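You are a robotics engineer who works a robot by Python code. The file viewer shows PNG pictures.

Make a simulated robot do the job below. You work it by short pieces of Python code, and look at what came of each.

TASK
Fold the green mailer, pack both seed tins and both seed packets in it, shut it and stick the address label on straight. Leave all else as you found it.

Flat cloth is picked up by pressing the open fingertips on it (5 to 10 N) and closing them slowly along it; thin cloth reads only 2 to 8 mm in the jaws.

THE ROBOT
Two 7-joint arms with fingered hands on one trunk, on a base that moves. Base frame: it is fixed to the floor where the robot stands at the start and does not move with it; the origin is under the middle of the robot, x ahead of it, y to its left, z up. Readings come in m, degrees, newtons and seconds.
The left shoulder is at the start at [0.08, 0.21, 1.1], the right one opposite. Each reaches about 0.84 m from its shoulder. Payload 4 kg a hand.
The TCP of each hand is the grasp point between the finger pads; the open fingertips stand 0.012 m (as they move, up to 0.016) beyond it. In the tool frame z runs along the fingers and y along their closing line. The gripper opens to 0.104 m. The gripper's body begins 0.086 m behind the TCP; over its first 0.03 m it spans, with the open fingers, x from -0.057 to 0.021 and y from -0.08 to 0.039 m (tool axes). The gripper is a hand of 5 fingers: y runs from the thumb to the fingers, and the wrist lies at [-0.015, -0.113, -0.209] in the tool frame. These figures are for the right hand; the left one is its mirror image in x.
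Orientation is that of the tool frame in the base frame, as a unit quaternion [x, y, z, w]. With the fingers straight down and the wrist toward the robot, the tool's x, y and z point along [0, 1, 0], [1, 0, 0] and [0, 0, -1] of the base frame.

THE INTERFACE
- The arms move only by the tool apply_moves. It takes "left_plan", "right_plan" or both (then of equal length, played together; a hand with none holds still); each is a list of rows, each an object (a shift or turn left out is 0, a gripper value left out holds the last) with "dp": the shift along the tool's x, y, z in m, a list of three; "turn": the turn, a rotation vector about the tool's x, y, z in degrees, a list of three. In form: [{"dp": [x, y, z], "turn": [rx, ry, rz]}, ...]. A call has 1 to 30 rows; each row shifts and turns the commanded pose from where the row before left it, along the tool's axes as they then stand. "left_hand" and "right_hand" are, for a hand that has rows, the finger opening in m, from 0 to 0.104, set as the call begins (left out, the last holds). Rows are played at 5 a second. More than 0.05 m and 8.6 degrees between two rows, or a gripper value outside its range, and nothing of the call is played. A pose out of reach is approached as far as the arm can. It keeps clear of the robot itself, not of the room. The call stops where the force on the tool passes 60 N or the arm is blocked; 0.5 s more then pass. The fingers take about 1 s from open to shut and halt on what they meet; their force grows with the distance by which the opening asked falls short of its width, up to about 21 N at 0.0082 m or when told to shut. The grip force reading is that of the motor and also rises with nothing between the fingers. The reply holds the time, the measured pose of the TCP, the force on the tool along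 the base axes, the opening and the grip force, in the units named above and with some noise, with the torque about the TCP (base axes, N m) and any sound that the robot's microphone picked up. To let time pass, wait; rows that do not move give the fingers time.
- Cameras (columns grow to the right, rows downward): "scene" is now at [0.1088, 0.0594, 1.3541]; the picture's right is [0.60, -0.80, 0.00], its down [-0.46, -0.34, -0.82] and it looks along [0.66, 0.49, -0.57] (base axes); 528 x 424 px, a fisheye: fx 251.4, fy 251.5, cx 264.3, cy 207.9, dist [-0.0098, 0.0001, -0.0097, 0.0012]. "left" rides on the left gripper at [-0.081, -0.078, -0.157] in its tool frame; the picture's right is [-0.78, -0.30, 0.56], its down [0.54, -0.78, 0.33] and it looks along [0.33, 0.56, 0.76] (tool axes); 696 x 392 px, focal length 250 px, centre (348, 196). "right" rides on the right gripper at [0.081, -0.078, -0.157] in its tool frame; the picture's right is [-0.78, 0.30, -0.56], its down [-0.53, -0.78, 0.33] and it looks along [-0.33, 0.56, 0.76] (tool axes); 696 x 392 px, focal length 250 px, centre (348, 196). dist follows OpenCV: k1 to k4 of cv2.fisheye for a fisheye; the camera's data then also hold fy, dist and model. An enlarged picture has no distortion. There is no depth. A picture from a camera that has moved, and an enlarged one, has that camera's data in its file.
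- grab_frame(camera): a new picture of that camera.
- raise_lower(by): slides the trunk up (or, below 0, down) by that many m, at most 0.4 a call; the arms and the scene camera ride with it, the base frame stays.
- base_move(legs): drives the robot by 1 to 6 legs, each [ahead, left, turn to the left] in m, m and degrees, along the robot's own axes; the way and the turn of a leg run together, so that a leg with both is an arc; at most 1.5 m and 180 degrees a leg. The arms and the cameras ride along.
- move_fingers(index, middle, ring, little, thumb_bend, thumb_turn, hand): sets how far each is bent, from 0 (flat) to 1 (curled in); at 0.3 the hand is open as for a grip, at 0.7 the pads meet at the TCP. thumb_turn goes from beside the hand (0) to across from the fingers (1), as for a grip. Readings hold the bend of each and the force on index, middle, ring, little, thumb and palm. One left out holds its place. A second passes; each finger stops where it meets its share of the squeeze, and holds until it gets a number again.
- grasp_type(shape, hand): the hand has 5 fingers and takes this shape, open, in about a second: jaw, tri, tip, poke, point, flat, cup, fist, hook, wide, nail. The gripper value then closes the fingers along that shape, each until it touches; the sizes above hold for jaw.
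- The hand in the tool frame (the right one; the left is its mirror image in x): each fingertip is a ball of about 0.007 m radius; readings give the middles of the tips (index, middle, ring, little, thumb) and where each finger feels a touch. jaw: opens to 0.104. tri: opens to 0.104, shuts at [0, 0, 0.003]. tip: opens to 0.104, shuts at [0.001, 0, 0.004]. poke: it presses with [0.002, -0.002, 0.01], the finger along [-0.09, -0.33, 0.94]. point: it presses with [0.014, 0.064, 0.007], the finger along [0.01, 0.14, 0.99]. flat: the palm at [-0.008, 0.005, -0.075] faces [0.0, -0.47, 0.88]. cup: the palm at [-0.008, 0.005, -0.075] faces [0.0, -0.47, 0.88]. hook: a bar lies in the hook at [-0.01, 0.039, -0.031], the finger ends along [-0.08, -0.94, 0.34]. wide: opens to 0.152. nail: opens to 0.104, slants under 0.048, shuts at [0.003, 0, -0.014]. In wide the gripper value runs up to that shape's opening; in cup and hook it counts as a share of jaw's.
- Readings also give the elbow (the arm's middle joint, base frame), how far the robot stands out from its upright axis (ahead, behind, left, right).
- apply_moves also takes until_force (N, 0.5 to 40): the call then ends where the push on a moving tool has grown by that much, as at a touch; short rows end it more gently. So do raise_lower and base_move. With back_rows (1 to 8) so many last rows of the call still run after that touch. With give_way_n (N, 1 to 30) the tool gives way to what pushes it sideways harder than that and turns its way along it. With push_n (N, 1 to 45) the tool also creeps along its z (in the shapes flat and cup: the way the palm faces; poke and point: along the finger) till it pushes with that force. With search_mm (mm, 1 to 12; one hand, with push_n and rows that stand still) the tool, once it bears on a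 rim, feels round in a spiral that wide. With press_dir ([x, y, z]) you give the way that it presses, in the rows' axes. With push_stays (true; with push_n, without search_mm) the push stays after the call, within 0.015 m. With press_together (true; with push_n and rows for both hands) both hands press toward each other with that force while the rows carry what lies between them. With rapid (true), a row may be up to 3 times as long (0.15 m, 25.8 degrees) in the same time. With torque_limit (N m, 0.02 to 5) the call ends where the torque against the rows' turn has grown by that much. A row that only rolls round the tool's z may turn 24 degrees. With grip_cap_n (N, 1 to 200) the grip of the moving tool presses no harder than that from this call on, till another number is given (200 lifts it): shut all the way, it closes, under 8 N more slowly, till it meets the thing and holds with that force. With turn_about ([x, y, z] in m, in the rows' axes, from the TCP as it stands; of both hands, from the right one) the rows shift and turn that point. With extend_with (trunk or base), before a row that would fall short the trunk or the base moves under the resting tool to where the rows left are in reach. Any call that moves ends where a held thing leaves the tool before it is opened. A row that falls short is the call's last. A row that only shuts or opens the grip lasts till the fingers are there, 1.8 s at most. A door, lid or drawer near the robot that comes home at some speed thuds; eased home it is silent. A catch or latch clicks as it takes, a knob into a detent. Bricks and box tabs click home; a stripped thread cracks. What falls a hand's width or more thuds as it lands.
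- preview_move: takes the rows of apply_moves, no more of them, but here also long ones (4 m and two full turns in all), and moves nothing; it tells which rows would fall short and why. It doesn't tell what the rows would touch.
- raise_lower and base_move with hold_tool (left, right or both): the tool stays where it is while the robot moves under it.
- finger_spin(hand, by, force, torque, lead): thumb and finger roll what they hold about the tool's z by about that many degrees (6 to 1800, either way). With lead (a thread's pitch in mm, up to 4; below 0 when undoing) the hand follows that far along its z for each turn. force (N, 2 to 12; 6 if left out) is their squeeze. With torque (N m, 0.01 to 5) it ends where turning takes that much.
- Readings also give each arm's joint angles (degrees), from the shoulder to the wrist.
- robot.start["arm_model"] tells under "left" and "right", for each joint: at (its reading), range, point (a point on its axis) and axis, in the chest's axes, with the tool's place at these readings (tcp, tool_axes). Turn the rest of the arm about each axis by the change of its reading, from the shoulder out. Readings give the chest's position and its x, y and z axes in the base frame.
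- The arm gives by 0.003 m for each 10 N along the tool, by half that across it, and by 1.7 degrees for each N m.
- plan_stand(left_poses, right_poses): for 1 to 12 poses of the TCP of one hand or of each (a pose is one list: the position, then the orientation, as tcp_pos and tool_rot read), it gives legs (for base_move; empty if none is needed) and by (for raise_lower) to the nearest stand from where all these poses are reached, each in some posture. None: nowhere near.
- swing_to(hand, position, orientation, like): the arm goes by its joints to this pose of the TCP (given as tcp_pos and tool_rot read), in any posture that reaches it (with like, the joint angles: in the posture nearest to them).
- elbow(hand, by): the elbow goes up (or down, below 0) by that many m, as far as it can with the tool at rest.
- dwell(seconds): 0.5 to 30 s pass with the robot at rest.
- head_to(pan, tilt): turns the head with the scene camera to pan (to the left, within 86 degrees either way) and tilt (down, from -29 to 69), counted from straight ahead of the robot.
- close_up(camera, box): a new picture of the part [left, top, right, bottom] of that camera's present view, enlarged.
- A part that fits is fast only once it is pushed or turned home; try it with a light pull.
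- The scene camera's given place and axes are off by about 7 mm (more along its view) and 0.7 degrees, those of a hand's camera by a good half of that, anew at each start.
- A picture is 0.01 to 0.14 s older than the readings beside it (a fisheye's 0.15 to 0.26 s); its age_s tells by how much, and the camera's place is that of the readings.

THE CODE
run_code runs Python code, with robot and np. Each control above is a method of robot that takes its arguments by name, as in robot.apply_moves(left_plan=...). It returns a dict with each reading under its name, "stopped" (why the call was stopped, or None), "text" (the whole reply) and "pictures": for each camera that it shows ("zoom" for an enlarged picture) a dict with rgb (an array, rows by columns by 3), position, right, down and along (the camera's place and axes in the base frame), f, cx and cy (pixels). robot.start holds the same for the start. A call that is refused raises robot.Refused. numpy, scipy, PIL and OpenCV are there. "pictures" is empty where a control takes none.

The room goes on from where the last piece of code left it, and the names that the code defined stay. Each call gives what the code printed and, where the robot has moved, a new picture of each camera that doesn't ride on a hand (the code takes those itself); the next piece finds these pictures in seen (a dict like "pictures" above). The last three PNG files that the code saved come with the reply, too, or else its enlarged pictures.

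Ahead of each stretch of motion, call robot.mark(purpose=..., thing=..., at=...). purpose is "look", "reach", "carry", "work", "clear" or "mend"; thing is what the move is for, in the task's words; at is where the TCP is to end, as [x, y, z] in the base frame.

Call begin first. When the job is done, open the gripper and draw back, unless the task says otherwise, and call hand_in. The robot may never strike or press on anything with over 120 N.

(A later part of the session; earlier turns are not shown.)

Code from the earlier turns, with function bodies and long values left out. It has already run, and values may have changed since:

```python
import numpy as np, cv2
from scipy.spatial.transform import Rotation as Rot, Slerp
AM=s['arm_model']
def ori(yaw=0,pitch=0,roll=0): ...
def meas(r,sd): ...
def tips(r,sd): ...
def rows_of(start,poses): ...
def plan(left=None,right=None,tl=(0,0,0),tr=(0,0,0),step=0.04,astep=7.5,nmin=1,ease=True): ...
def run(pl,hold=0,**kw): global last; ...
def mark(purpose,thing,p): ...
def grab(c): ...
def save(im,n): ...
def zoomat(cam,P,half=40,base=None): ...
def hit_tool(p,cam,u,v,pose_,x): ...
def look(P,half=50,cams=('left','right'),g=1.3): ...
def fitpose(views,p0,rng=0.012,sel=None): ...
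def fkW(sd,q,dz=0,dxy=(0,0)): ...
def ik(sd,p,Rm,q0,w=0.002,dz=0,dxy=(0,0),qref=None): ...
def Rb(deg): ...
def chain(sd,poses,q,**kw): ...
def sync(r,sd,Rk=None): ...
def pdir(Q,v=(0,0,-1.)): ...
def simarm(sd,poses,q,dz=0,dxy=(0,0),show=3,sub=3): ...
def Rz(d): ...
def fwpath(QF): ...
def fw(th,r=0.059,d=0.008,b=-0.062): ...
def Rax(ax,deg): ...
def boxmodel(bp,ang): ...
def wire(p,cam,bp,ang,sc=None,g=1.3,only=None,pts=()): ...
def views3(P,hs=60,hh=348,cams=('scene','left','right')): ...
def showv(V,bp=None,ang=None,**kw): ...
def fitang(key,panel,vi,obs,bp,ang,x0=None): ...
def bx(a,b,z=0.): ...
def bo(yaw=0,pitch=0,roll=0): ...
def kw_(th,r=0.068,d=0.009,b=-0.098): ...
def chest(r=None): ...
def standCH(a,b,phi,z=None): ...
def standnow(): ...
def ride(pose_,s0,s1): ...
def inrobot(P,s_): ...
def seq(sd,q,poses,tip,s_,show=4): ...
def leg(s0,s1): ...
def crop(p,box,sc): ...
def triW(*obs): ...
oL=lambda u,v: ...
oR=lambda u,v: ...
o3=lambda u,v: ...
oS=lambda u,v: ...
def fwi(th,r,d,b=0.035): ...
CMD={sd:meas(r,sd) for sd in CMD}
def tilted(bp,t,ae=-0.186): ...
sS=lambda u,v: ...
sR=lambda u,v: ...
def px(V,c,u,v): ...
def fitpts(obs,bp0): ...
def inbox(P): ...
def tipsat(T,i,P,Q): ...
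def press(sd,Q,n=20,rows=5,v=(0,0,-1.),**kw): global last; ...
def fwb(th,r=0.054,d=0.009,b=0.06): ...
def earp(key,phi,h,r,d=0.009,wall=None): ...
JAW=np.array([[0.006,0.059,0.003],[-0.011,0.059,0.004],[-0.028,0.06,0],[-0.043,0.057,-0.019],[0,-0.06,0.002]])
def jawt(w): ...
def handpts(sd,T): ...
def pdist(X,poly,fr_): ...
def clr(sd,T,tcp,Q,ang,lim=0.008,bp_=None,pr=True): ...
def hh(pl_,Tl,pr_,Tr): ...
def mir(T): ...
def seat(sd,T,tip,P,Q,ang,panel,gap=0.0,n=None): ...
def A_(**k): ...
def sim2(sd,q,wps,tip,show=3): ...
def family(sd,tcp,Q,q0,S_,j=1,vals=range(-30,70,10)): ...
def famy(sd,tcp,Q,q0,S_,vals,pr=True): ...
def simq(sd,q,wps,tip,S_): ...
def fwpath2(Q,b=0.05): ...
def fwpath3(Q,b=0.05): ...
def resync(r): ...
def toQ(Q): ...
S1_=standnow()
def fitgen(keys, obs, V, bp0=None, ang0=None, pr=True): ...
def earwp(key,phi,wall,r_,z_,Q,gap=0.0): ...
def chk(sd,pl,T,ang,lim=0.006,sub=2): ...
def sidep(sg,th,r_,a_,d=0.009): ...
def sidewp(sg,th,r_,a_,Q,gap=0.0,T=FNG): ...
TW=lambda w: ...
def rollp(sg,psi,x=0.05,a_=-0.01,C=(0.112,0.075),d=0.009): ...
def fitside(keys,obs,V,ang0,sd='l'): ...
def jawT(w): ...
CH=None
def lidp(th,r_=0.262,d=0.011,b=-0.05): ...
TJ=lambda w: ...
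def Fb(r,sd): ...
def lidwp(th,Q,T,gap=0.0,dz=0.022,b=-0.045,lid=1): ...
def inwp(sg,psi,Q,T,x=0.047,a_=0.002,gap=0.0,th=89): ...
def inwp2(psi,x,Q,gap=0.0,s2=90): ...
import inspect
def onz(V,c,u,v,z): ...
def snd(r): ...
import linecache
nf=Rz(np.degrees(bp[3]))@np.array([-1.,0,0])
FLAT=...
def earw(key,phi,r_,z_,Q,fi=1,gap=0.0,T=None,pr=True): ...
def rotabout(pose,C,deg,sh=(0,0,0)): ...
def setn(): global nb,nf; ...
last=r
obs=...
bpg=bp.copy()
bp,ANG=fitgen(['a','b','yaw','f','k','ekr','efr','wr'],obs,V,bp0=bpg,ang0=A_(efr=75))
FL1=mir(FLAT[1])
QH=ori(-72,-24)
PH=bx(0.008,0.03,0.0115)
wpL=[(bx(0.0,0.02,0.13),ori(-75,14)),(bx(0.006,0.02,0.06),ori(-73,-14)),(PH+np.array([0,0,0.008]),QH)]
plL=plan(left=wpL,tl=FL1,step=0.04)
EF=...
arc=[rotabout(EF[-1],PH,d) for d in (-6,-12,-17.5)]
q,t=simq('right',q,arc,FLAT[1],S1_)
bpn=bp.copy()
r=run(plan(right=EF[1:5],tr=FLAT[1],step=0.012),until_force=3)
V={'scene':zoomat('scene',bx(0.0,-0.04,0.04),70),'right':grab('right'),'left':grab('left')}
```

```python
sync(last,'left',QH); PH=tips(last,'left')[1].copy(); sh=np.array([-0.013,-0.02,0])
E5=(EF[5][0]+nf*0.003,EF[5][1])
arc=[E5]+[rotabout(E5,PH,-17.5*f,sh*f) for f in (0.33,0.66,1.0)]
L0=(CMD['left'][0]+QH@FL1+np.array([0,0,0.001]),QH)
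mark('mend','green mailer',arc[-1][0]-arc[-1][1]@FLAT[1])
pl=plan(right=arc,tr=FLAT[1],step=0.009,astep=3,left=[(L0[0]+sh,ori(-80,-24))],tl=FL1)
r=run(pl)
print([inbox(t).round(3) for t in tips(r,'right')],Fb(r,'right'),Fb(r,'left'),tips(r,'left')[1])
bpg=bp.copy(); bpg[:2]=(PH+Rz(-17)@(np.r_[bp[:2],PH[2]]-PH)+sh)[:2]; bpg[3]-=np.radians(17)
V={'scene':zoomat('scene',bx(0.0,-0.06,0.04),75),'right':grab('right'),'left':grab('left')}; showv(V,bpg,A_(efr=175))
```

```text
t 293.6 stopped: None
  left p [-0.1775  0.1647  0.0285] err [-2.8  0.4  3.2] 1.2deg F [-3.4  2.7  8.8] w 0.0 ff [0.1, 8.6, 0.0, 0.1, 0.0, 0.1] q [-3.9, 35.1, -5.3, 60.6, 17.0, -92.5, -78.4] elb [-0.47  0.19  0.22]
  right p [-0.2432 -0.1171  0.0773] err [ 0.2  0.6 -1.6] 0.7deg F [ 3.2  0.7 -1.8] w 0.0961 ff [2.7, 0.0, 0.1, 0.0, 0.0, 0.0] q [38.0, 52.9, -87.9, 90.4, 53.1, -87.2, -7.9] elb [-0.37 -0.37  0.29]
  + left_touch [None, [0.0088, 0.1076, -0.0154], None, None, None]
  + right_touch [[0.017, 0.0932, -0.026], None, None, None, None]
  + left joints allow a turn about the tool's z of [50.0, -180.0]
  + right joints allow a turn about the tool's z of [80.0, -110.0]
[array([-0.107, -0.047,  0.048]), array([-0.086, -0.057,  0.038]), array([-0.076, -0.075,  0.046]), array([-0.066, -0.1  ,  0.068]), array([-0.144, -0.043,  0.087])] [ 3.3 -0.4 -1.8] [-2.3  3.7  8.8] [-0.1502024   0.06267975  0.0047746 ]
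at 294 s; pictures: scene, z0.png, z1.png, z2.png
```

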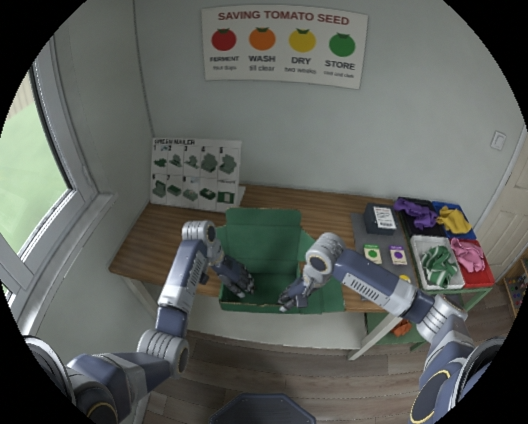

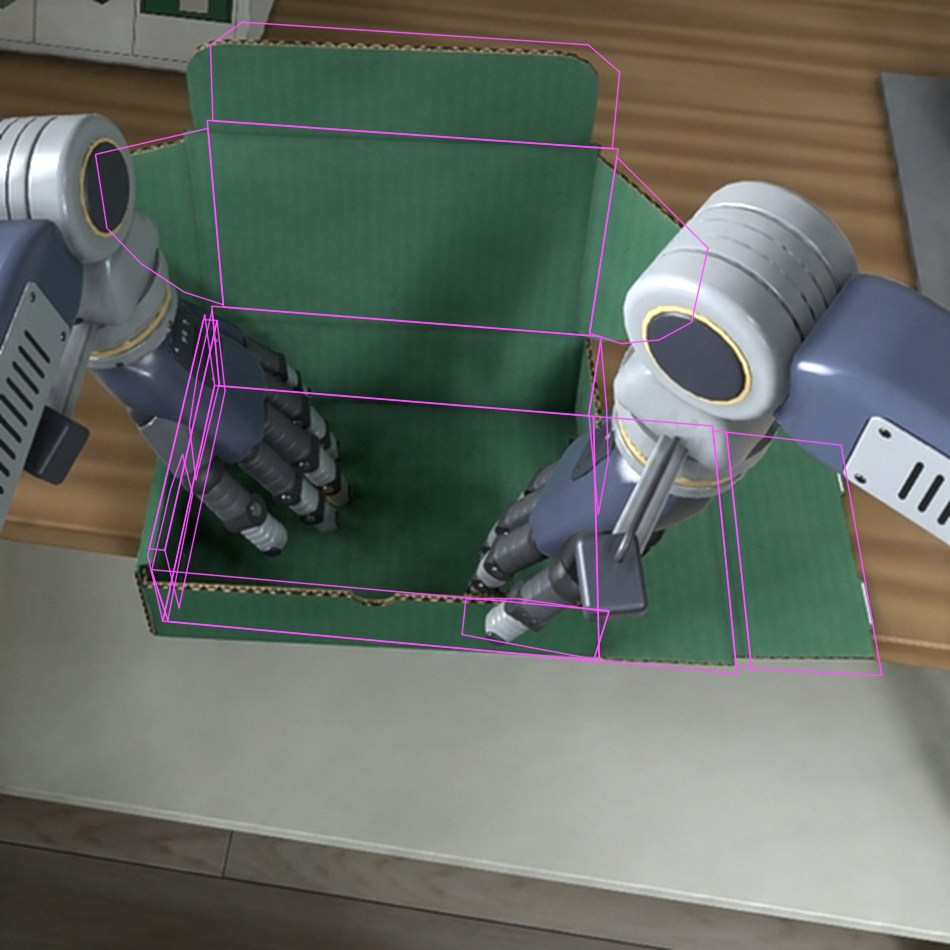

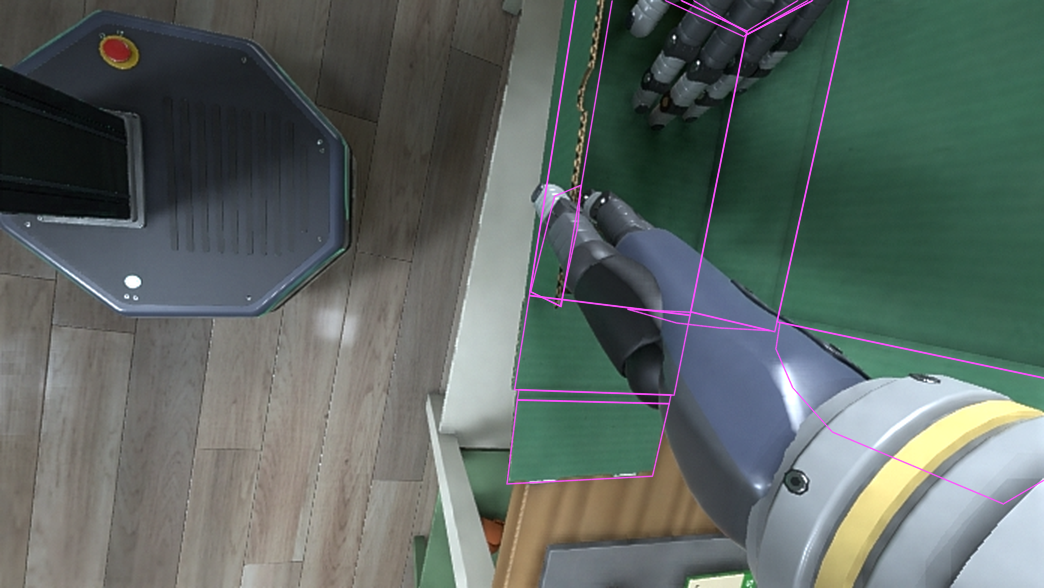

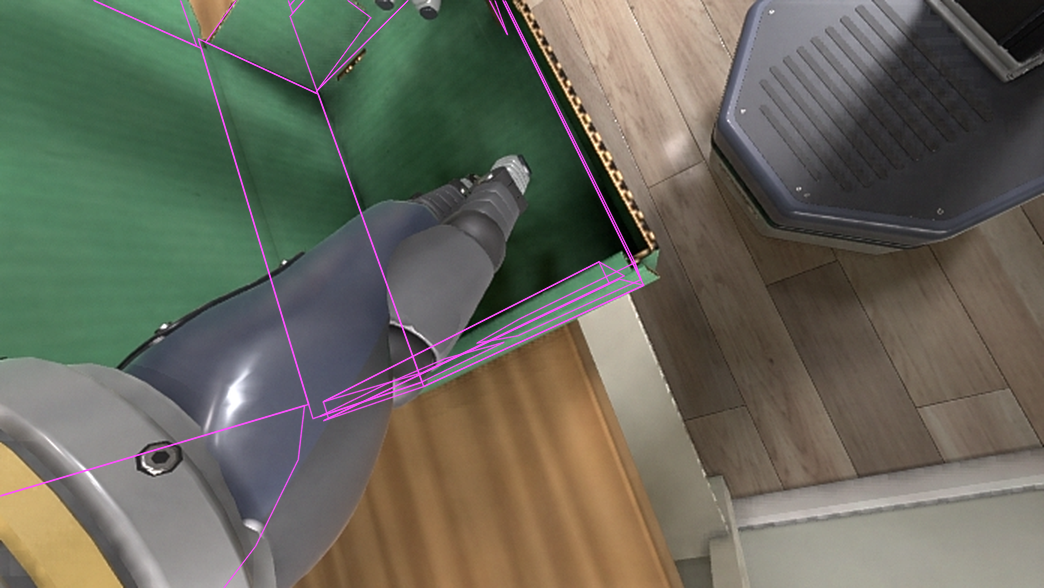

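```python
obs=[('Rf','scene',876,658),('Rf','right',510,483),('Rk','right',655,475),(('base',3),'scene',154,634),(('front',1,2),'scene',250,590),(('front',1,2),'scene',440,599),(('base',0,3),'scene',400,647),(('front',1,2),'right',577,170),
     (('base',3),'left',660,276),(('front',2),'left',654,245),(('lid',1),'scene',597,149),(('lid',2),'scene',190,130),('kr','left',352,65),(('tuck',2,3),'scene',400,48)]
bp,ANG=fitgen(['a','b','yaw','f','k'],obs,V,bp0=bpg); setn()
ANG.update(efr=93,ekr=88)
print([inbox(t).round(3) for t in tips(last,'left')],[inbox(t).round(3) for t in tips(last,'right')])
print('front edge at r=.115..0.145',bx(-0.0695,-0.232),bx(-0.0685,-0.262))
T6=jawT(0.06)
def sidew(th,r_,a_,Q,gap=0.0,T=T6):
    a=A_(sr=th); P=seat('right',T,T[0],sidep(-1,th,r_,a_),Q,a,'s3r',gap); print(th,inbox(P).round(3),P.round(3),clr('right',T,P-Q@T[0],Q,a,0.015)); return (P,Q)
SW=[sidew(*x) for x in ((0,0.118,-0.058,bo(18,35),0.005),(20,0.118,-0.052,bo(25,35)),(42,0.12,-0.042,bo(42,30)),(65,0.122,-0.032,bo(62,24)),(80,0.124,-0.028,bo(74,20)),(90,0.125,-0.026,bo(80,20)))]
print(T6)
```

```text
{'a': -157.1, 'b': 36.6, 'yaw': 4.7, 'f': 85.3, 'k': 85.6} res [3.3, 0.4, 3.2, 2.0, 0.0, 0.7, 1.1, 0.6, 0.5, 1.2, 3.8, 1.6, 1.4, 1.8]
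[array([-0.013,  0.03 ,  0.013]), array([0.009, 0.025, 0.005]), array([0.032, 0.033, 0.013]), array([0.053, 0.051, 0.034]), array([-0.044,  0.056,  0.051])] [array([-0.064, -0.058,  0.048]), array([-0.041, -0.062,  0.038]), array([-0.027, -0.077,  0.046]), array([-0.01 , -0.098,  0.068]), array([-0.1  , -0.063,  0.087])]
front edge at r=.115..0.145 [-0.20748601 -0.20031654  0.        ] [-0.20404913 -0.23013579  0.        ]
0 [-0.058 -0.235 -0.048] [-0.196 -0.202 -0.048] {'s3r': ('m2', 3), 'bench': ('m7', -55)}
20 [-0.052 -0.241  0.005] [-0.189 -0.208  0.005] {'s3r': ('i3', 0), 'bench': ('m7', -3)}
42 [-0.042 -0.224  0.062] [-0.181 -0.19   0.062] {'s3r': ('i3', 0)}
65 [-0.032 -0.18   0.106] [-0.174 -0.145  0.106] {'s3r': ('i5', 0)}
80 [-0.028 -0.146  0.122] [-0.173 -0.112  0.122] {'s3r': ('i6', 0)}
90 [-0.026 -0.125  0.126] [-0.173 -0.09   0.126] {'s3r': ('i7', 0)}
[[ 0.006       0.037       0.00415533]
 [-0.011       0.037       0.00473225]
 [-0.02757692  0.038       0.00073225]
 [-0.04257692  0.03711538 -0.01530621]
 [ 0.         -0.038       0.00315533]]
at 294 s; pictures: none, as the robot has not moved
```

```python
def sidew(th,r_,a_,Q,gap=0.0,T=JAW):
    a=A_(sr=th); P=seat('right',T,T[0],sidep(-1,th,r_,a_),Q,a,'s3r',gap); print(th,inbox(P).round(3),P.round(3),clr('right',T,P-Q@T[0],Q,a,0.015)); return (P,Q)
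SW=[sidew(*x) for x in ((0,0.118,-0.060,bo(14,50),0.005),(14,0.118,-0.058,bo(18,48)),(28,0.119,-0.048,bo(28,42)),(45,0.12,-0.040,bo(44,34)),(65,0.122,-0.032,bo(64,25)),(80,0.124,-0.028,bo(75,20)),(90,0.125,-0.028,bo(80,18)))]
q0=np.array(last['right_joint angles'])
QS=bo(22,25); tcpS=bx(-0.165,-0.255,0.01)
out=[(bx(-0.026,-0.066,0.048),bo(63,-30)),(bx(-0.02,-0.078,0.08),bo(60,-26)),(bx(-0.03,-0.14,0.10),bo(50,-12)),(tcpS+QS@FLAT[1],QS)]
print(inbox(out[-1][0]))
pl=plan(right=out,tr=FLAT[1],step=0.04); chk('right',pl,FLAT,ANG,0.02)
q,t=simq('right',q0,out,FLAT[1],S1_);print(t)
und=[(bx(-0.105,-0.238,-0.012),bo(16,44)),SW[0]]
q,t=simq('right',q,und,JAW[0],S1_);print(t)
q,t=simq('right',q,SW[1:],JAW[0],S1_);print(t)
def pinw(psi,w,Q,x=0.053,a_=-0.028,gap=0.0,s2=None):
    T=jawT(w); s2=psi*0.55 if s2 is None else s2; a=A_(sr=90,s2r=s2,s3r=psi-s2)
    o,Rm=boxmodel(bp,a)[1]['s3r']; P=o+Rm@np.array([a_,-x,-0.009]); P=seat('right',T,T[0],P,Q,a,'s3r',gap); tcp=P-Q@T[0]
    print(psi,w,'idx',inbox(P).round(3),'th',inbox(tcp+Q@T[4]).round(3),clr('right',T,tcp,Q,a,0.012)); return (tcp,Q)
PW=[pinw(*x) for x in ((30,0.075,bo(83,18)),(60,0.075,bo(85,20)),(90,0.07,bo(86,22)),(115,0.064,bo(86,16)),(135,0.055,bo(86,8)),(155,0.035,bo(86,2)))]
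q,t=simq('right',q,PW,np.zeros(3),S1_);print(t)
```

```text
0 [-0.06  -0.235 -0.022] [-0.198 -0.203 -0.022] {'s3r': ('m5', 5), 'bench': ('r7', -26)}
14 [-0.058 -0.235  0.015] [-0.196 -0.202  0.015] {'s3r': ('i5', 0), 'bench': ('m7', 8)}
28 [-0.048 -0.231  0.039] [-0.186 -0.198  0.039] {'s3r': ('i4', 0)}
45 [-0.04  -0.212  0.076] [-0.18  -0.178  0.076] {'s3r': ('i4', 0)}
65 [-0.032 -0.176  0.108] [-0.175 -0.141  0.108] {'s3r': ('i7', 0)}
80 [-0.028 -0.146  0.122] [-0.173 -0.112  0.122] {'s3r': ('i7', 0)}
90 [-0.028 -0.125  0.126] [-0.175 -0.09   0.126] {'s3r': ('i7', 0)}
[-0.08034449 -0.23201372  0.07047715]
right 11 rows {'front': ('i5', 13, 'row1'), 'efr': ('l7', 11, 'row1'), 'ekr': ('l7', 16, 'row1')}
ey0.38 err0.066 q4min88 marg0 q[ 107.   55. -147.  103.   52.    8.  -23.]
ey0.37 err0.094 q4min56 marg0 q[ 106.   32. -147.   56.   43.   56.   -7.]
ey0.39 err0.016 q4min63 marg0 q[  43.   95. -147.   77.   26.   44.   48.]
30 0.075 idx [-0.028 -0.095  0.131] th [-0.033 -0.181  0.104] {'s3r': ('i7', 0)}
60 0.075 idx [-0.028 -0.071  0.114] th [-0.029 -0.156  0.084] {'s3r': ('i7', 0)}
90 0.07 idx [-0.028 -0.058  0.087] th [-0.028 -0.137  0.056] {'sr': ('t8', 11), 's3r': ('m7', 0)}
115 0.064 idx [-0.028 -0.041  0.099] th [-0.027 -0.118  0.078] {'efr': ('t8', 3), 'sr': ('t8', -4), 's2r': ('t8', -4), 's3r': ('t8', -1)}
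135 0.055 idx [-0.028 -0.037  0.073] th [-0.027 -0.107  0.064] {'efr': ('t8', -5), 'sr': ('t7', -5), 's2r': ('t7', -9), 's3r': ('t7', -6)}
155 0.035 idx [-0.028 -0.042  0.047] th [-0.026 -0.093  0.046] {'efr': ('t6', -3), 'sr': ('t5', 2), 's2r': ('t6', -5), 's3r': ('t6', -7)}
ey0.30 err0.021 q4min71 marg0 q[  16.   92. -147.   71.   18.   27.   68.]
at 294 s; pictures: none, as the robot has not moved
```

```python
for yw,pt in ((14,35),(25,35),(35,35),(25,25),(35,25),(35,45)):
    Q=bo(yw,pt); Pr=np.array([-0.1965,-0.208,-0.024]); tcp=Pr-Q@JAW[2]
    QS=bo(yw+8,pt-12); tS=tcp+np.array([-0.03,-0.01,0.05])
    q,t=simq('right',q0,out[:3],FLAT[1],S1_)
    q,t=simq('right',q,[(tS,QS),(tcp,Q)],np.zeros(3),S1_); print(yw,pt,t)
Q=bo(18,42); tcp=np.array([-0.1965,-0.208,-0.024])-Q@JAW[2]
fam=famy('right',tcp,Q,[40,10,-20,80,20,10,0],S1_,np.arange(-0.20,-0.42,-0.04))
```

```text
14 35 ey0.39 err0.091 q4min81 marg0 q[ 107.   35. -147.   81.   41.   24.  -18.]
25 35 ey0.40 err0.057 q4min74 marg0 q[  96.   47. -147.   74.   56.   37.  -13.]
35 35 ey0.38 err0.107 q4min74 marg0 q[ 107.   35. -136.   74.  139.  -39. -130.]
25 25 ey0.40 err0.030 q4min84 marg0 q[ 101.   49. -147.   84.   64.   18.  -24.]
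35 25 ey0.40 err0.080 q4min82 marg0 q[ 107.   39. -136.   82.  123.  -27. -108.]
35 45 ey0.36 err0.111 q4min61 marg0 q[ 107.   31. -133.   61.  152.  -53. -143.]
-0.2 [  2. -20.  17.  67. -51.  44.  40.] e0.00 elb [-0.04 -0.2   0.2 ]
-0.24 [-17. -22.  24.  67. -34.  40.  33.] e0.00 elb [-0.05 -0.24  0.2 ]
-0.28 [-33. -25.  28.  67. -15.  37.  22.] e0.00 elb [-0.05 -0.28  0.21]
-0.32 [-47. -29.  29.  67.   6.  36.  10.] e0.00 elb [-0.04 -0.32  0.22]
-0.36 [-61. -33.  29.  67.  28.  38.  -3.] e0.00 elb [-0.02 -0.36  0.23]
-0.4 [-77. -37.  27.  67.  52.  45. -15.] e0.00 elb [ 0.02 -0.4   0.25]
at 294 s; pictures: none, as the robot has not moved
```

```python
def pinw(psi,w,Q,x=0.053,a_=-0.028,gap=0.0,s2=None,pr=True):
    T=jawT(w); s2=psi*0.55 if s2 is None else s2; a=A_(sr=90,s2r=s2,s3r=psi-s2)
    o,Rm=boxmodel(bp,a)[1]['s3r']; P=o+Rm@np.array([a_,-x,-0.009]); P=seat('right',T[[0,1,2,3,0]],T[0],P,Q,a,'s3r',gap) if psi<100 else P+Rm[:,2]*-0.001; tcp=P-Q@T[0]
    if pr: print(psi,w,'idx',inbox(P).round(3),'th',inbox(tcp+Q@T[4]).round(3),clr('right',T,tcp,Q,a,0.012))
    return (tcp,Q)
PW=[pinw(*x) for x in ((30,0.075,bo(83,18)),(60,0.075,bo(85,20)),(90,0.065,bo(86,22)),(115,0.058,bo(86,16)),(135,0.048,bo(86,10)),(155,0.03,bo(86,6)))]
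Q=bo(18,42); P0=(np.array([-0.197,-0.205,-0.024]),Q); tcp=P0[0]-Q@JAW[0]
SWt=[(w[0]-w[1]@JAW[0],w[1]) for w in SW]
for seed in ([2,-20,17,67,-51,44,40],[2,-10,0,67,0,40,0],[30,10,-50,67,30,40,0],[30,10,-50,67,120,-40,-120],[0,0,-20,67,-120,-40,120]):
  fam=famy('right',tcp,Q,seed,S1_,[-0.2,-0.26,-0.32],pr=False)
  for q in fam:
    e=inrobot(fkW('right',q)[2][3],S1_)
    q1,t1=simq('right',q,SWt[1:],np.zeros(3),S1_); q2,t2=simq('right',q1,PW,np.zeros(3),S1_); print(q.round(0),e,'|',t1,'|',t2)
```

```text
30 0.075 idx [-0.028 -0.096  0.132] th [-0.033 -0.182  0.105] {'s3r': ('i7', 1)}
60 0.075 idx [-0.028 -0.071  0.115] th [-0.029 -0.156  0.085] {'s3r': ('i7', 1)}
90 0.065 idx [-0.028 -0.058  0.088] th [-0.027 -0.133  0.059] {'sr': ('t8', 7), 's3r': ('m7', 0)}
115 0.058 idx [-0.028 -0.058  0.064] th [-0.027 -0.128  0.045] {'efr': ('t8', 8), 'sr': ('t8', 2), 's3r': ('m7', 1)}
135 0.048 idx [-0.028 -0.065  0.045] th [-0.026 -0.127  0.035] {'efr': ('t8', 7), 'sr': ('t8', 1), 's3r': ('m7', 1)}
155 0.03 idx [-0.028 -0.078  0.03 ] th [-0.025 -0.123  0.027] {'efr': ('t8', 2), 'sr': ('t8', -3), 's3r': ('m7', 1)}
[  1. -17.  24.  66. -58.  48.  47.] [-0.03 -0.2   0.19] | ey0.18 err0.000 q4min68 marg3 q[  -8.   30.   42.   77. -144.  112.   86.] | ey0.16 err0.000 q4min68 marg3 q[ -19.   28.   35.   68. -153.   95.   87.]
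[-28. -22.  34.  66. -33.  41.  36.] [-0.04 -0.26  0.2 ] | ey0.26 err0.060 q4min68 marg0 q[-107.  -66.   76.   78.  -53.   52.   94.] | ey0.46 err0.162 q4min75 marg0 q[-107.  -59.   75.   76.  -73.   46.  107.]
[-48. -29.  36.  66.  -4.  37.  19.] [-0.04 -0.32  0.22] | ey0.32 err0.058 q4min68 marg0 q[-107.  -66.   65.   78.  -33.   45.   84.] | ey0.47 err0.168 q4min75 marg0 q[-107.  -63.   70.   77.  -66.   42.  105.]
[  1. -17.  24.  66. -58.  48.  47.] [-0.03 -0.2   0.19] | ey0.18 err0.000 q4min68 marg3 q[  -8.   30.   42.   77. -144.  112.   86.] | ey0.16 err0.000 q4min68 marg3 q[ -19.   28.   35.   68. -153.   95.   87.]
[-28. -22.  34.  66. -33.  41.  36.] [-0.04 -0.26  0.2 ] | ey0.26 err0.060 q4min68 marg0 q[-107.  -66.   76.   78.  -53.   52.   94.] | ey0.46 err0.162 q4min75 marg0 q[-107.  -59.   75.   76.  -73.   46.  107.]
[-48. -29.  36.  66.  -4.  37.  19.] [-0.04 -0.32  0.22] | ey0.32 err0.058 q4min68 marg0 q[-107.  -66.   65.   78.  -33.   45.   84.] | ey0.47 err0.168 q4min75 marg0 q[-107.  -63.   70.   77.  -66.   42.  105.]
[  1. -17.  24.  66. -58.  48.  47.] [-0.03 -0.2   0.19] | ey0.18 err0.000 q4min68 marg3 q[  -8.   30.   42.   77. -144.  112.   86.] | ey0.16 err0.000 q4min68 marg3 q[ -19.   28.   35.   68. -153.   95.   87.]
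[-28. -22.  34.  66. -33.  41.  36.] [-0.04 -0.26  0.2 ] | ey0.26 err0.060 q4min68 marg0 q[-107.  -66.   76.   78.  -53.   52.   94.] | ey0.46 err0.162 q4min75 marg0 q[-107.  -59.   75.   76.  -73.   46.  107.]
[-48. -29.  36.  66.  -4.  37.  19.] [-0.04 -0.32  0.22] | ey0.32 err0.058 q4min68 marg0 q[-107.  -66.   65.   78.  -33.   45.   84.] | ey0.47 err0.168 q4min75 marg0 q[-107.  -63.   70.   77.  -66.   42.  105.]
[   1.  -17.   24.   66.  122.  -48. -133.] [-0.03 -0.2   0.19] | ey0.18 err0.000 q4min68 marg3 q[  -8.   30.   42.   77.   36. -112.  -94.] | ey0.16 err0.000 q4min68 marg3 q[-19.  28.  35.  68.  27. -95. -93.]
[ -28.  -22.   34.   66.  147.  -41. -144.] [-0.04 -0.26  0.2 ] | ey0.26 err0.060 q4min68 marg0 q[-107.  -66.   76.   78.  128.  -52.  -86.] | ey0.46 err0.162 q4min75 marg0 q[-107.  -59.   75.   76.  107.  -46.  -73.]
[ -41.  -26.   36.   66.  164.  -38. -154.] [-0.04 -0.3   0.21] | ey0.29 err0.047 q4min68 marg0 q[-107.  -66.   71.   78.  136.  -49.  -90.] | ey0.46 err0.165 q4min75 marg0 q[-107.  -60.   73.   76.  110.  -44.  -74.]
[ -72.  -37.   31.   67. -138.  -42.  172.] [ 0.01 -0.39  0.25] | ey0.40 err0.080 q4min69 marg0 q[-107.  -66.   40.   91. -128.  -27.  172.] | ey0.48 err0.147 q4min86 marg0 q[-107.  -66.   39.   86. -124.  -13.  172.]
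[ -73.  -38.   31.   66. -137.  -42.  172.] [ 0.01 -0.4   0.25] | ey0.40 err0.080 q4min68 marg0 q[-107.  -66.   40.   91. -128.  -27.  172.] | ey0.48 err0.147 q4min86 marg0 q[-107.  -66.   39.   86. -124.  -13.  172.]
[ -75.  -39.   31.   66. -135.  -43.  172.] [ 0.01 -0.4   0.25] | ey0.40 err0.080 q4min68 marg0 q[-107.  -66.   40.   91. -128.  -27.  172.] | ey0.48 err0.147 q4min86 marg0 q[-107.  -66.   39.   86. -124.  -13.  172.]
at 294 s; pictures: none, as the robot has not moved
```

```python
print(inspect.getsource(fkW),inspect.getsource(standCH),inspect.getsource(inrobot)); print(CH,S1_,standnow()); print(last['chest position'],last['trunk travel left (down, up)'])
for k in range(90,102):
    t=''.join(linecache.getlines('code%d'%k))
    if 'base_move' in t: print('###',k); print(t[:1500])
```

```text
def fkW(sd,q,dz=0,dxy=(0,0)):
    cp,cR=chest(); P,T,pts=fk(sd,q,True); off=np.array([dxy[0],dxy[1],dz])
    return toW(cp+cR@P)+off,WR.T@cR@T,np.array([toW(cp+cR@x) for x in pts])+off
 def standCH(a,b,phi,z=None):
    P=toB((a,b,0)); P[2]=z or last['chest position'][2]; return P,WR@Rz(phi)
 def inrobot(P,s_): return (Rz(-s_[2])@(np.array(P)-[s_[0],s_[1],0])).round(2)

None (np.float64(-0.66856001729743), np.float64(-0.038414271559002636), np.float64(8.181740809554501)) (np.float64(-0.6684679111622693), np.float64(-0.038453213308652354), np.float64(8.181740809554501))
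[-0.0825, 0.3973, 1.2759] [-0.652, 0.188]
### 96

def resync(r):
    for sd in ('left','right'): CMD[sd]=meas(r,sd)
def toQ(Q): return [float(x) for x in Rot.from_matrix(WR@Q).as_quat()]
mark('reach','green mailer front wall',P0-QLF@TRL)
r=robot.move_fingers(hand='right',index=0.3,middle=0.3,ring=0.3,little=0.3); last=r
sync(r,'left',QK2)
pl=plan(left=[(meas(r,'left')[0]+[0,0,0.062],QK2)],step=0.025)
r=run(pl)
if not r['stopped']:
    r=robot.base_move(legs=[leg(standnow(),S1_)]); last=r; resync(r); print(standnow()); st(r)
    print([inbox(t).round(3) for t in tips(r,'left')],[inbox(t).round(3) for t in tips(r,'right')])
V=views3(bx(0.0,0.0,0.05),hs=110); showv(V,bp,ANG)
at 294 s; pictures: none, as the robot has not moved
```

```python
def simstand(sd,q,pose,s0,s1,z0=None,z1=None,n=6):
    global CH
    z0=z0 or last['chest position'][2]; z1=z1 or z0
    for f in np.linspace(0,1,n+1)[1:]:
        s_=np.array(s0)*(1-f)+np.array(s1)*f; CH=standCH(*s_,z0*(1-f)+z1*f); q=simarm(sd,[pose],q,show=0)
    return q
qL0=np.array(last['left_joint angles']); 
CH=None; qo,t=simq('right',q0,out[:3],FLAT[1],S1_); po=fkW('right',qo)[:2]
for S,z in (((-0.72,-0.04,-6),None),((-0.74,-0.06,0),None),((-0.70,-0.06,-12),None),((-0.74,-0.04,-10),None),((-0.76,-0.06,-5),1.2),((-0.74,-0.08,-8),1.15)):
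    qL=simstand('left',qL0,meas(last,'left'),S1_,S,z1=z); eL=inrobot(fkW('left',qL)[2][3],S); er=np.linalg.norm(fkW('left',qL)[0]-meas(last,'left')[0])
    q=simstand('right',qo,po,S1_,S,z1=z)
    print(S,z,'L',qL.round(0),eL,'%.3f'%er)
    Q=bo(20,38); tcp=np.array([-0.197,-0.205,-0.024])-Q@JAW[0]
    q,t=simq('right',q,[(tcp+np.array([-0.03,-0.01,0.05]),bo(26,26)),(tcp,Q)],np.zeros(3),S); print('  ',t)
    q,t=simq('right',q,SWt[2:],np.zeros(3),S); print('  ',t)
    q,t=simq('right',q,PW,np.zeros(3),S); print('  ',t)
CH=None
```

```text
(-0.72, -0.04, -6) None L [ 10.  35.  -0.  60.  14. -93. -83.] [0.23 0.24 0.22] 0.000
   ey0.22 err0.004 q4min59 marg0 q[ 104.    3.  -97.   59.  108.  -39. -121.]
   ey0.23 err0.000 q4min48 marg11 q[ 27.  60. -78.  48. 117. -67. -88.]
   ey0.25 err0.000 q4min30 marg43 q[  4.  61. -81.  30. 114. -61. -89.]
(-0.74, -0.06, 0) None L [  6.  44.  -2.  45.  16. -88. -84.] [0.27 0.23 0.25] 0.000
   ey0.25 err0.052 q4min60 marg0 q[ 107.    9. -107.   60.  124.  -32. -127.]
   ey0.26 err0.000 q4min49 marg4 q[ 32.  64. -87.  49. 125. -62. -88.]
   ey0.27 err0.000 q4min31 marg35 q[  9.  63. -89.  31. 122. -58. -89.]
(-0.7, -0.06, -12) None L [ 19.  28.   3.  70.  13. -98. -87.] [0.2  0.25 0.2 ] 0.000
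   ey0.23 err0.000 q4min60 marg0 q[ 107.    3. -111.   60.  113.  -35. -124.]
   ey0.02 err0.283 q4min62 marg0 q[ 107.  -42. -112.   70.   15. -113. -106.]
   ey0.00 err0.265 q4min51 marg0 q[ 107.  -54. -102.   51.  -12.  -96. -114.]
(-0.74, -0.04, -10) None L [ 14.  37.   1.  57.  14. -93. -84.] [0.24 0.25 0.22] 0.000
   ey0.26 err0.000 q4min53 marg23 q[  55.   11.  -66.   53.  127.  -32. -127.]
   ey0.27 err0.000 q4min32 marg40 q[ 13.  64. -77.  32. 123. -70. -94.]
   ey0.15 err0.019 q4min2 marg36 q[ -17.   66.  -76.    2.  123.  -69. -103.]
(-0.76, -0.06, -5) 1.2 L [  11.   48.   -1.   54.   15. -100.  -83.] [0.28 0.25 0.18] 0.000
   ey0.25 err0.000 q4min74 marg14 q[ 90.   7. -92.  74.  96. -28. -96.]
   ey0.27 err0.000 q4min44 marg24 q[ 21.  68. -72.  44. 116. -71. -81.]
   ey0.23 err0.000 q4min25 marg44 q[ -0.  69. -76.  25. 113. -67. -84.]
(-0.74, -0.08, -8) 1.15 L [  17.   47.    1.   66.   15. -112.  -84.] [0.27 0.27 0.13] 0.000
   ey0.32 err0.000 q4min87 marg17 q[  81.   26. -112.   87.   87.   -6.  -64.]
   ey0.32 err0.000 q4min52 marg28 q[ 19.  74. -75.  52. 119. -69. -72.]
   ey0.23 err0.000 q4min36 marg42 q[ -1.  74. -80.  36. 114. -66. -75.]
at 294 s; pictures: none, as the robot has not moved
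```

```python
CH=None
for T,nm,cands in ((FLAT,'flat',((25,-20),(35,-20),(45,-20),(25,-10),(35,-10),(45,-10),(15,-20))),(JAW,'jaw',((25,5),(35,5),(45,5),(25,15),(35,15)))):
    for yw,pt in cands:
        Q=bo(yw,pt); k=int(np.argmax([(Q@t)[0] for t in T[:4]])); tcp=np.array([-0.198,-0.205,-0.028])-Q@T[k]
        q,t=simq('right',qo,[(tcp+np.array([-0.025,-0.0,0.06]),bo(yw+5,pt-2)),(tcp+np.array([-0.03,0,0.0]),Q),(tcp,Q)],np.zeros(3),S1_); print(nm,yw,pt,k,t,clr('right',T,tcp,Q,ANG,0.01))
```

```text
flat 25 -20 2 ey0.38 err0.000 q4min101 marg4 q[  98.   34. -118.  101.   30.  -67.   -1.] {'s3r': ('l6', -8)}
flat 35 -20 3 ey0.38 err0.000 q4min96 marg9 q[  93.   34. -117.   96.   33.  -64.  -10.] {'s3r': ('l4', -6)}
flat 45 -20 3 ey0.40 err0.000 q4min94 marg10 q[  92.   37. -115.   94.   40.  -63.  -23.] {'s3r': ('l4', -6)}
flat 25 -10 2 ey0.40 err0.004 q4min101 marg0 q[ 103.   43. -130.  101.   30.  -46.    5.] {'s3r': ('l6', -2)}
flat 35 -10 2 ey0.41 err0.002 q4min98 marg0 q[ 103.   43. -125.   98.   43.  -47.  -16.] {'s3r': ('l6', -3)}
flat 45 -10 3 ey0.39 err0.000 q4min93 marg0 q[ 102.   37. -122.   93.   48.  -50.  -34.] {'s3r': ('l4', -2)}
flat 15 -20 2 ey0.37 err0.000 q4min102 marg5 q[  98.   31. -120.  102.   23.  -69.   13.] {'sr': ('i5', 6), 's2r': ('i5', 5), 's3r': ('l6', -3)}
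jaw 25 5 3 ey0.39 err0.022 q4min94 marg0 q[ 104.   41. -136.   94.   21.  -23.   13.] {'s3r': ('l4', -6)}
jaw 35 5 3 ey0.40 err0.007 q4min91 marg0 q[ 102.   43. -132.   91.   51.  -23.  -23.] {'s3r': ('l4', -6)}
jaw 45 5 3 ey0.40 err0.006 q4min87 marg0 q[ 102.   42. -125.   87.   73.  -32.  -54.] {'s3r': ('l4', -6)}
jaw 25 15 3 ey0.39 err0.057 q4min89 marg0 q[ 107.   39. -143.   89.   28.   -7.   -1.] {'s3r': ('l4', -1)}
jaw 35 15 3 ey0.39 err0.014 q4min85 marg0 q[ 103.   45. -138.   85.  104.   -8.  -75.] {'s3r': ('l4', -2)}
at 294 s; pictures: none, as the robot has not moved
```

```python
import itertools,time
def simq2(sd,q,wps,tip,S_,step=0.06,astep=12):
    sv_=CMD[sd]; CMD[sd]=fkW(sd,q)[:2]; p=plan(**{sd:wps,'t'+sd[0]:tip},step=step,astep=astep,ease=False)[sd]; CMD[sd]=sv_
    ey=9; em=0; q4=999; mg=999; q2=999; rg=np.array(AM[sd]['range'])
    for x in p:
        q=simarm(sd,[x],q,show=0); P,T,pts=fkW(sd,q); e=inrobot(pts[3],S_); em=max(em,np.linalg.norm(P-x[0]))
        ey=min(ey,abs(e[1])); q4=min(q4,q[3]); q2=min(q2,q[1]); m=np.minimum(q-rg[:,0],rg[:,1]-q); m[3]=rg[3,1]-q[3]; mg=min(mg,m.min())
    return q,(ey,em,q4,mg,q2)
t0=time.time()
Q=bo(20,36); tcp=np.array([-0.197,-0.205,-0.026])-Q@JAW[0]
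for S,z in (((-0.72,-0.14,0),None),((-0.72,-0.14,8),None),((-0.70,-0.18,8),None),((-0.72,-0.14,0),1.22),((-0.73,-0.10,-4),1.22),((-0.72,-0.18,10),1.22)):
    qL=simstand('left',qL0,meas(last,'left'),S1_,S,z1=z,n=3); eL=inrobot(fkW('left',qL)[2][3],S); er=np.linalg.norm(fkW('left',qL)[0]-meas(last,'left')[0])
    print(S,z,'L',qL.round(0),eL,'%.3f'%er,'R at',inbox(fkW('right',qo)[0]).round(2))
    q,t=simq2('right',qo,[(tcp+np.array([-0.03,-0.01,0.05]),bo(26,26)),(tcp,Q)],np.zeros(3),S); print('  ',q.round(0),np.round(t,2))
    q,t=simq2('right',q,SWt[2:]+PW,np.zeros(3),S); print('  ',q.round(0),np.round(t,2))
CH=None; print(time.time()-t0)
```

```text
(-0.72, -0.14, 0) None L [ 15.  43.  -1.  47.  15. -91. -94.] [0.26 0.26 0.24] 0.000 R at [-0.19 -0.37  0.1 ]
   [  84.   22. -126.   66.   42.   19.  -17.] [ 0.33  0.   66.15  5.01 21.67]
   [  -9.   78. -147.   32.   21.   45.   76.] [1.800e-01 3.000e-02 3.219e+01 0.000e+00 3.251e+01]
(-0.72, -0.14, 8) None L [  6.  50.  -4.  36.  17. -86. -93.] [0.29 0.23 0.27] 0.000 R at [-0.16 -0.31  0.1 ]
   [ 106.   23. -137.   70.   34.   19.  -13.] [3.300e-01 5.000e-02 7.000e+01 0.000e+00 2.317e+01]
   [   4.   82. -147.   46.   23.   38.   71.] [2.400e-01 3.000e-02 4.568e+01 0.000e+00 3.263e+01]
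(-0.7, -0.18, 8) None L [ 11.  47.  -3.  40.  17. -89. -97.] [0.28 0.25 0.26] 0.000 R at [-0.15 -0.35  0.1 ]
   [ 107.   20. -147.   81.    6.    9.    0.] [ 0.32  0.12 80.7   0.   19.88]
   [  -0.   82. -147.   47.   20.   33.   75.] [2.200e-01 1.000e-02 4.743e+01 0.000e+00 2.396e+01]
(-0.72, -0.14, 0) 1.22 L [  15.   45.   -1.   55.   15. -101.  -91.] [0.27 0.26 0.19] 0.000 R at [-0.19 -0.37  0.05]
   [ 101.   21. -133.   81.   33.    6.  -16.] [ 0.33  0.   80.62  0.45 20.93]
   [  -6.   88. -147.   43.   22.   44.   78.] [1.900e-01 4.000e-02 4.329e+01 0.000e+00 3.296e+01]
(-0.73, -0.1, -4) 1.22 L [  15.   43.   -0.   59.   15. -101.  -88.] [0.26 0.26 0.19] 0.000 R at [-0.22 -0.35  0.05]
   [  75.   33. -124.   77.   66.   14.  -31.] [ 0.35  0.   77.03 11.94 27.17]
   [  -7.   86. -147.   36.   17.   50.   79.] [1.900e-01 2.000e-02 3.634e+01 0.000e+00 4.739e+01]
(-0.72, -0.18, 10) 1.22 L [  8.  55.  -4.  37.  17. -94. -95.] [0.31 0.24 0.23] 0.000 R at [-0.16 -0.34  0.05]
   [ 107.   24. -147.   94.   -2.   -1.   11.] [ 0.34  0.13 93.6   0.   24.49]
   [   4.   90. -147.   53.   17.   35.   81.] [ 0.24  0.   52.72  0.   28.23]
3.4882278442382812
at 294 s; pictures: none, as the robot has not moved
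```

```python
def liftpath(yw,pt):
    Q=bo(yw,pt); k=int(np.argmax([(Q@t)[0] for t in JAW[:3]])); tcp=np.array([-0.197,-0.214,-0.028])-Q@JAW[k]
    return [(tcp+np.array([-0.04,-0.012,0.065]),bo(yw+12,pt-16)),(tcp+np.array([-0.035,-0.005,0.005]),bo(yw+2,pt-3)),(tcp,Q)]
SW2=[sidew(*x) for x in ((28,0.112,-0.05,bo(38,36)),(45,0.118,-0.040,bo(50,31)),(65,0.122,-0.032,bo(66,23)),(80,0.124,-0.028,bo(76,19)),(90,0.125,-0.028,bo(80,18)))]
SWt2=[(w[0]-w[1]@JAW[0],w[1]) for w in SW2]
for S,z in (((-0.73,-0.07,-8),1.2),((-0.73,-0.06,-6),1.2),((-0.72,-0.08,-10),1.2),((-0.73,-0.07,-8),None),((-0.72,-0.06,-7),None)):
    qL=simstand('left',qL0,meas(last,'left'),S1_,S,z1=z,n=3); eL=inrobot(fkW('left',qL)[2][3],S)
    qs=simstand('right',qo,po,S1_,S,z1=z,n=3)
    print(S,z,'L',qL.round(0),eL,'R',qs.round(0))
    for yw,pt in ((22,34),(32,34)):
        q,t=simq2('right',qs,liftpath(yw,pt),np.zeros(3),S); q2,t2=simq2('right',q,SWt2+PW,np.zeros(3),S); print('  ',yw,q.round(0),' '.join('%.2f'%x for x in t),'|',q2.round(0),' '.join('%.2f'%x for x in t2))
CH=None
```

```text
28 [-0.05  -0.226  0.035] [-0.189 -0.193  0.035] {'s3r': ('i4', 0)}
45 [-0.04  -0.21   0.074] [-0.18  -0.176  0.074] {'s3r': ('i4', 0)}
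65 [-0.032 -0.176  0.108] [-0.175 -0.141  0.108] {'s3r': ('i7', 0)}
80 [-0.028 -0.146  0.122] [-0.173 -0.112  0.122] {'s3r': ('i7', 0)}
90 [-0.028 -0.125  0.126] [-0.175 -0.09   0.126] {'s3r': ('i7', 0)}
(-0.73, -0.07, -8) 1.2 L [  16.   40.    1.   66.   14. -106.  -84.] [0.25 0.26 0.16] R [ 26.  62. -72.  84.  65. -79. -13.]
   22 [  89.   22. -118.   81.  103.  -10.  -86.] 0.33 0.00 81.23 10.46 21.78 | [  0.  69. -84.  35. 117. -62. -80.] 0.23 0.00 34.61 34.14 29.29
   32 [ 91.   8. -95.  76.  85. -42. -90.] 0.25 0.00 76.42 6.77 7.53 | [ -1.  66. -72.  35. 104. -66. -78.] 0.23 0.00 34.61 38.69 18.43
(-0.73, -0.06, -6) 1.2 L [  12.   41.    0.   65.   15. -105.  -82.] [0.26 0.25 0.16] R [ 31.  61. -72.  87.  65. -80. -14.]
   22 [ 102.   18. -121.   82.   96.  -17.  -85.] 0.31 0.00 82.15 3.71 18.47 | [  6.  67. -79.  39. 109. -64. -77.] 0.26 0.00 39.15 26.21 22.09
   32 [ 101.    8. -100.   77.   85.  -44.  -91.] 0.25 0.00 77.15 0.50 8.17 | [  5.  65. -72.  39. 103. -66. -77.] 0.25 0.00 39.15 32.97 16.96
(-0.72, -0.08, -10) 1.2 L [  19.   38.    2.   71.   14. -108.  -86.] [0.24 0.26 0.15] R [ 23.  62. -72.  85.  64. -79. -11.]
   22 [  70.   34. -122.   82.   80.    8.  -46.] 0.35 0.00 81.75 14.78 26.21 | [ -12.   87. -147.   35.   15.   53.   80.] 0.16 0.01 34.76 0.00 61.56
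   32 [  92.    9. -101.   77.   86.  -38.  -89.] 0.26 0.00 77.26 9.95 9.03 | [ -4.  66. -72.  35. 104. -65. -77.] 0.21 0.00 34.68 40.22 17.05
(-0.73, -0.07, -8) None L [ 16.  37.   1.  58.  14. -94. -87.] [0.24 0.25 0.22] R [ 27.  54. -77.  79.  60. -71. -17.]
   22 [ 106.    3. -112.   62.  106.  -29. -115.] 0.23 0.00 62.14 1.39 2.93 | [ 107.  -46. -116.   55.    6. -103. -108.] 0.00 0.32 55.42 0.00 -46.37
   32 [  65.   11.  -76.   57.  109.  -38. -114.] 0.27 0.00 56.92 13.66 11.30 | [ -9.  63. -75.  16. 116. -62. -93.] 0.19 0.00 16.15 43.49 19.52
(-0.72, -0.06, -7) None L [ 14.  35.   0.  60.  14. -94. -86.] [0.23 0.24 0.22] R [ 32.  53. -78.  83.  59. -72. -17.]
   22 [ 107.    9. -118.   64.  116.  -27. -119.] 0.26 0.00 64.12 0.00 8.62 | [ -1.  61. -77.  27. 112. -61. -89.] 0.23 0.00 26.76 34.67 14.48
   32 [  76.    8.  -80.   59.  103.  -42. -113.] 0.26 0.00 58.88 4.50 8.39 | [ -1.  61. -77.  27. 111. -61. -89.] 0.22 0.00 26.76 39.59 17.38
at 294 s; pictures: none, as the robot has not moved
```

```python
outT=[(w[0]-w[1]@FLAT[1],w[1]) for w in out[:3]]
for yw,pt in ((22,34),(35,34),(35,20),(45,25)):
    path=outT+liftpath(yw,pt)+SWt2+PW
    r=robot.preview_move(right_plan=rows_of(CMD['right'],path)); print(yw,pt,len(path),r['text'][:900],'\n')
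```

```text
22 34 17 every row is in reach
right fingertips at the last pose, as now bent (base frame): [[0.338, 0.647, 0.866], [0.354, 0.665, 0.862], [0.377, 0.665, 0.865], [0.407, 0.654, 0.875], [0.328, 0.598, 0.884]] 

35 34 17 every row is in reach
right fingertips at the last pose, as now bent (base frame): [[0.338, 0.647, 0.866], [0.354, 0.666, 0.862], [0.377, 0.665, 0.865], [0.407, 0.654, 0.875], [0.328, 0.598, 0.884]] 

35 20 17 every row is in reach
right fingertips at the last pose, as now bent (base frame): [[0.338, 0.647, 0.866], [0.354, 0.665, 0.862], [0.377, 0.665, 0.865], [0.407, 0.654, 0.875], [0.328, 0.598, 0.884]] 

45 25 17 every row is in reach
right fingertips at the last pose, as now bent (base frame): [[0.338, 0.647, 0.866], [0.354, 0.666, 0.862], [0.377, 0.665, 0.865], [0.407, 0.654, 0.875], [0.328, 0.598, 0.884]]
at 294 s; pictures: scene
```

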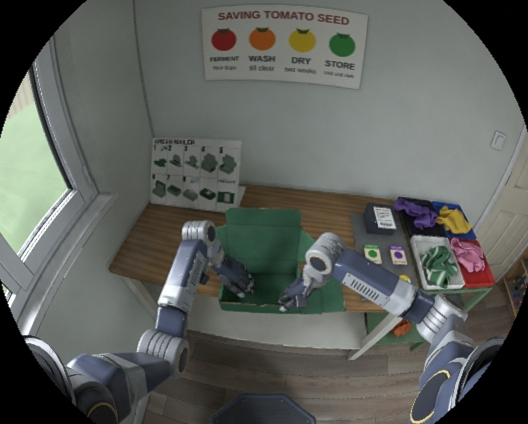

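```python
def simarm(sd,poses,q,dz=0,dxy=(0,0),show=3,sub=3):
    q=np.array(q,float); rg=np.array(AM[sd]['range'],float); rg=rg+np.array([2,-2]); rg[3,0]=2
    for j,(p,Rm) in enumerate(poses):
        for it in range(16):
            P,T,pts=fkW(sd,q,dz,dxy); e=np.r_[p-P,Rot.from_matrix(Rm@T.T).as_rotvec()*0.3]
            if np.linalg.norm(e)<2e-4: break
            J=np.zeros((6,7))
            for i in range(7):
                q2=q.copy();q2[i]+=0.01;P2,T2,_=fkW(sd,q2,dz,dxy);J[:,i]=np.r_[P2-P,Rot.from_matrix(T2@T.T).as_rotvec()*0.3]/np.radians(0.01)
            e*=min(1,0.015/np.linalg.norm(e))
            for k in range(3):
                d=np.degrees(J.T@np.linalg.solve(J@J.T+1e-5*np.eye(6),e)); bad=((q<=rg[:,0]+1e-6)&(d<0))|((q>=rg[:,1]-1e-6)&(d>0))
                if not bad.any(): break
                J[:,bad]=0
            q=np.clip(q+d,rg[:,0],rg[:,1])
        if show and (j%show==show-1 or j==len(poses)-1): print(j,q.round(0),'e%.3f'%np.linalg.norm(e),'elb',pts[3].round(2),'wr',pts[5].round(2))
    return q
for yw,pt in ((22,34),(38,32),(48,28)):
    q=qo; print(yw,pt)
    for w in liftpath(yw,pt)+SWt2+PW[::2]:
        q,t=simq2('right',q,[w],np.zeros(3),S1_,step=0.04,astep=8); print('  ',q.round(0),'ey%.2f e%.3f'%t[:2])
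```

```text
22 34
   [ 105.   60. -145.  100.   16.    3.   23.] ey0.39 e0.001
   [ 105.   45. -145.   76.   26.   24.    9.] ey0.42 e0.035
   [ 105.   41. -145.   72.   35.   28.   -0.] ey0.41 e0.016
   [  89.   58. -143.   77.   32.   36.   15.] ey0.45 e0.000
   [  76.   73. -142.   82.   31.   35.   26.] ey0.49 e0.000
   [  58.   88. -144.   81.   28.   39.   40.] ey0.47 e0.000
   [  48.   93. -145.   78.   24.   43.   48.] ey0.44 e0.000
   [  44.   94. -145.   77.   23.   44.   50.] ey0.43 e0.000
   [  38.   95. -143.   78.   23.   42.   52.] ey0.41 e0.000
   [  33.   84. -142.   68.   23.   44.   49.] ey0.39 e0.000
   [  26.   86. -145.   68.   17.   34.   58.] ey0.36 e0.000
38 32
   [ 105.   59. -134.   94.  122.  -26.  -93.] ey0.40 e0.000
   [ 105.   47. -138.   73.  162.  -33. -135.] ey0.43 e0.014
   [ 105.   41. -133.   68.  162.  -35. -138.] ey0.41 e0.007
   [ 105.   46. -129.   77.  162.  -33. -132.] ey0.42 e0.002
   [  90.   59. -126.   82.  162.  -33. -121.] ey0.45 e0.000
   [  72.   74. -124.   81.  162.  -37. -109.] ey0.49 e0.000
   [  61.   80. -123.   78.  161.  -42. -105.] ey0.48 e0.000
   [  56.   81. -123.   77.  160.  -43. -104.] ey0.47 e0.000
   [  50.   82. -121.   78.  161.  -41. -101.] ey0.45 e0.000
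   [  44.   72. -119.   68.  161.  -43. -107.] ey0.42 e0.000
   [  36.   77. -127.   68.  158.  -35.  -98.] ey0.40 e0.000
48 28
   [ 105.   54. -122.   91.  104.  -45.  -85.] ey0.40 e0.000
   [ 105.   49. -134.   73.  147.  -38. -125.] ey0.43 e0.000
   [ 100.   44. -128.   67.  149.  -40. -127.] ey0.42 e0.000
   [ 105.   46. -129.   77.  162.  -33. -132.] ey0.41 e0.002
   [  90.   59. -126.   82.  162.  -33. -121.] ey0.45 e0.000
   [  72.   74. -124.   81.  162.  -37. -109.] ey0.49 e0.000
   [  61.   80. -123.   78.  161.  -42. -105.] ey0.48 e0.000
   [  56.   81. -123.   77.  160.  -43. -104.] ey0.47 e0.000
   [  50.   82. -121.   78.  161.  -41. -101.] ey0.45 e0.000
   [  44.   72. -119.   68.  161.  -43. -107.] ey0.42 e0.000
   [  36.   77. -127.   68.  158.  -35.  -98.] ey0.40 e0.000
at 294 s; pictures: none, as the robot has not moved
```

```python
Q0=bo(20,34); tcp0=np.array([-0.197,-0.212,-0.029])-Q0@JAW[1]
print([(tcp0+Q0@t).round(3) for t in JAW],clr('right',JAW,tcp0,Q0,ANG,0.012))
hov=(tcp0+np.array([-0.03,-0.006,0.07]),bo(32,14))
und=[(tcp0+np.array([-0.032,0,0.018]),bo(23,28)),(tcp0+np.array([-0.022,0,-0.002]),bo(21,33)),(tcp0,Q0)]
pl=plan(right=outT+[hov],step=0.04); chk('right',pl,FLAT,ANG,0.012)
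sv=CMD['right']; CMD['right']=hov; pl2=plan(right=und,step=0.022); chk('right',pl2,JAW,ANG,0.012); CMD['right']=sv
print(robot.preview_move(right_plan=rows_of(CMD['right'],outT+[hov]+und+SWt2+PW))['text'][:300])
```

```text
[array([-0.205, -0.197, -0.028]), array([-0.197, -0.212, -0.029]), array([-0.191, -0.228, -0.025]), array([-0.197, -0.247, -0.011]), array([-0.292, -0.244, -0.094])] {'s3r': ('r4', 3)}
right 9 rows {'efr': ('l7', 11, 'row1')}
right 6 rows {'s3r': ('r4', 3, 'row6')}
every row is in reach
right fingertips at the last pose, as now bent (base frame): [[0.338, 0.647, 0.866], [0.354, 0.666, 0.862], [0.377, 0.665, 0.865], [0.407, 0.654, 0.875], [0.328, 0.598, 0.884]]
at 294 s; pictures: scene
```

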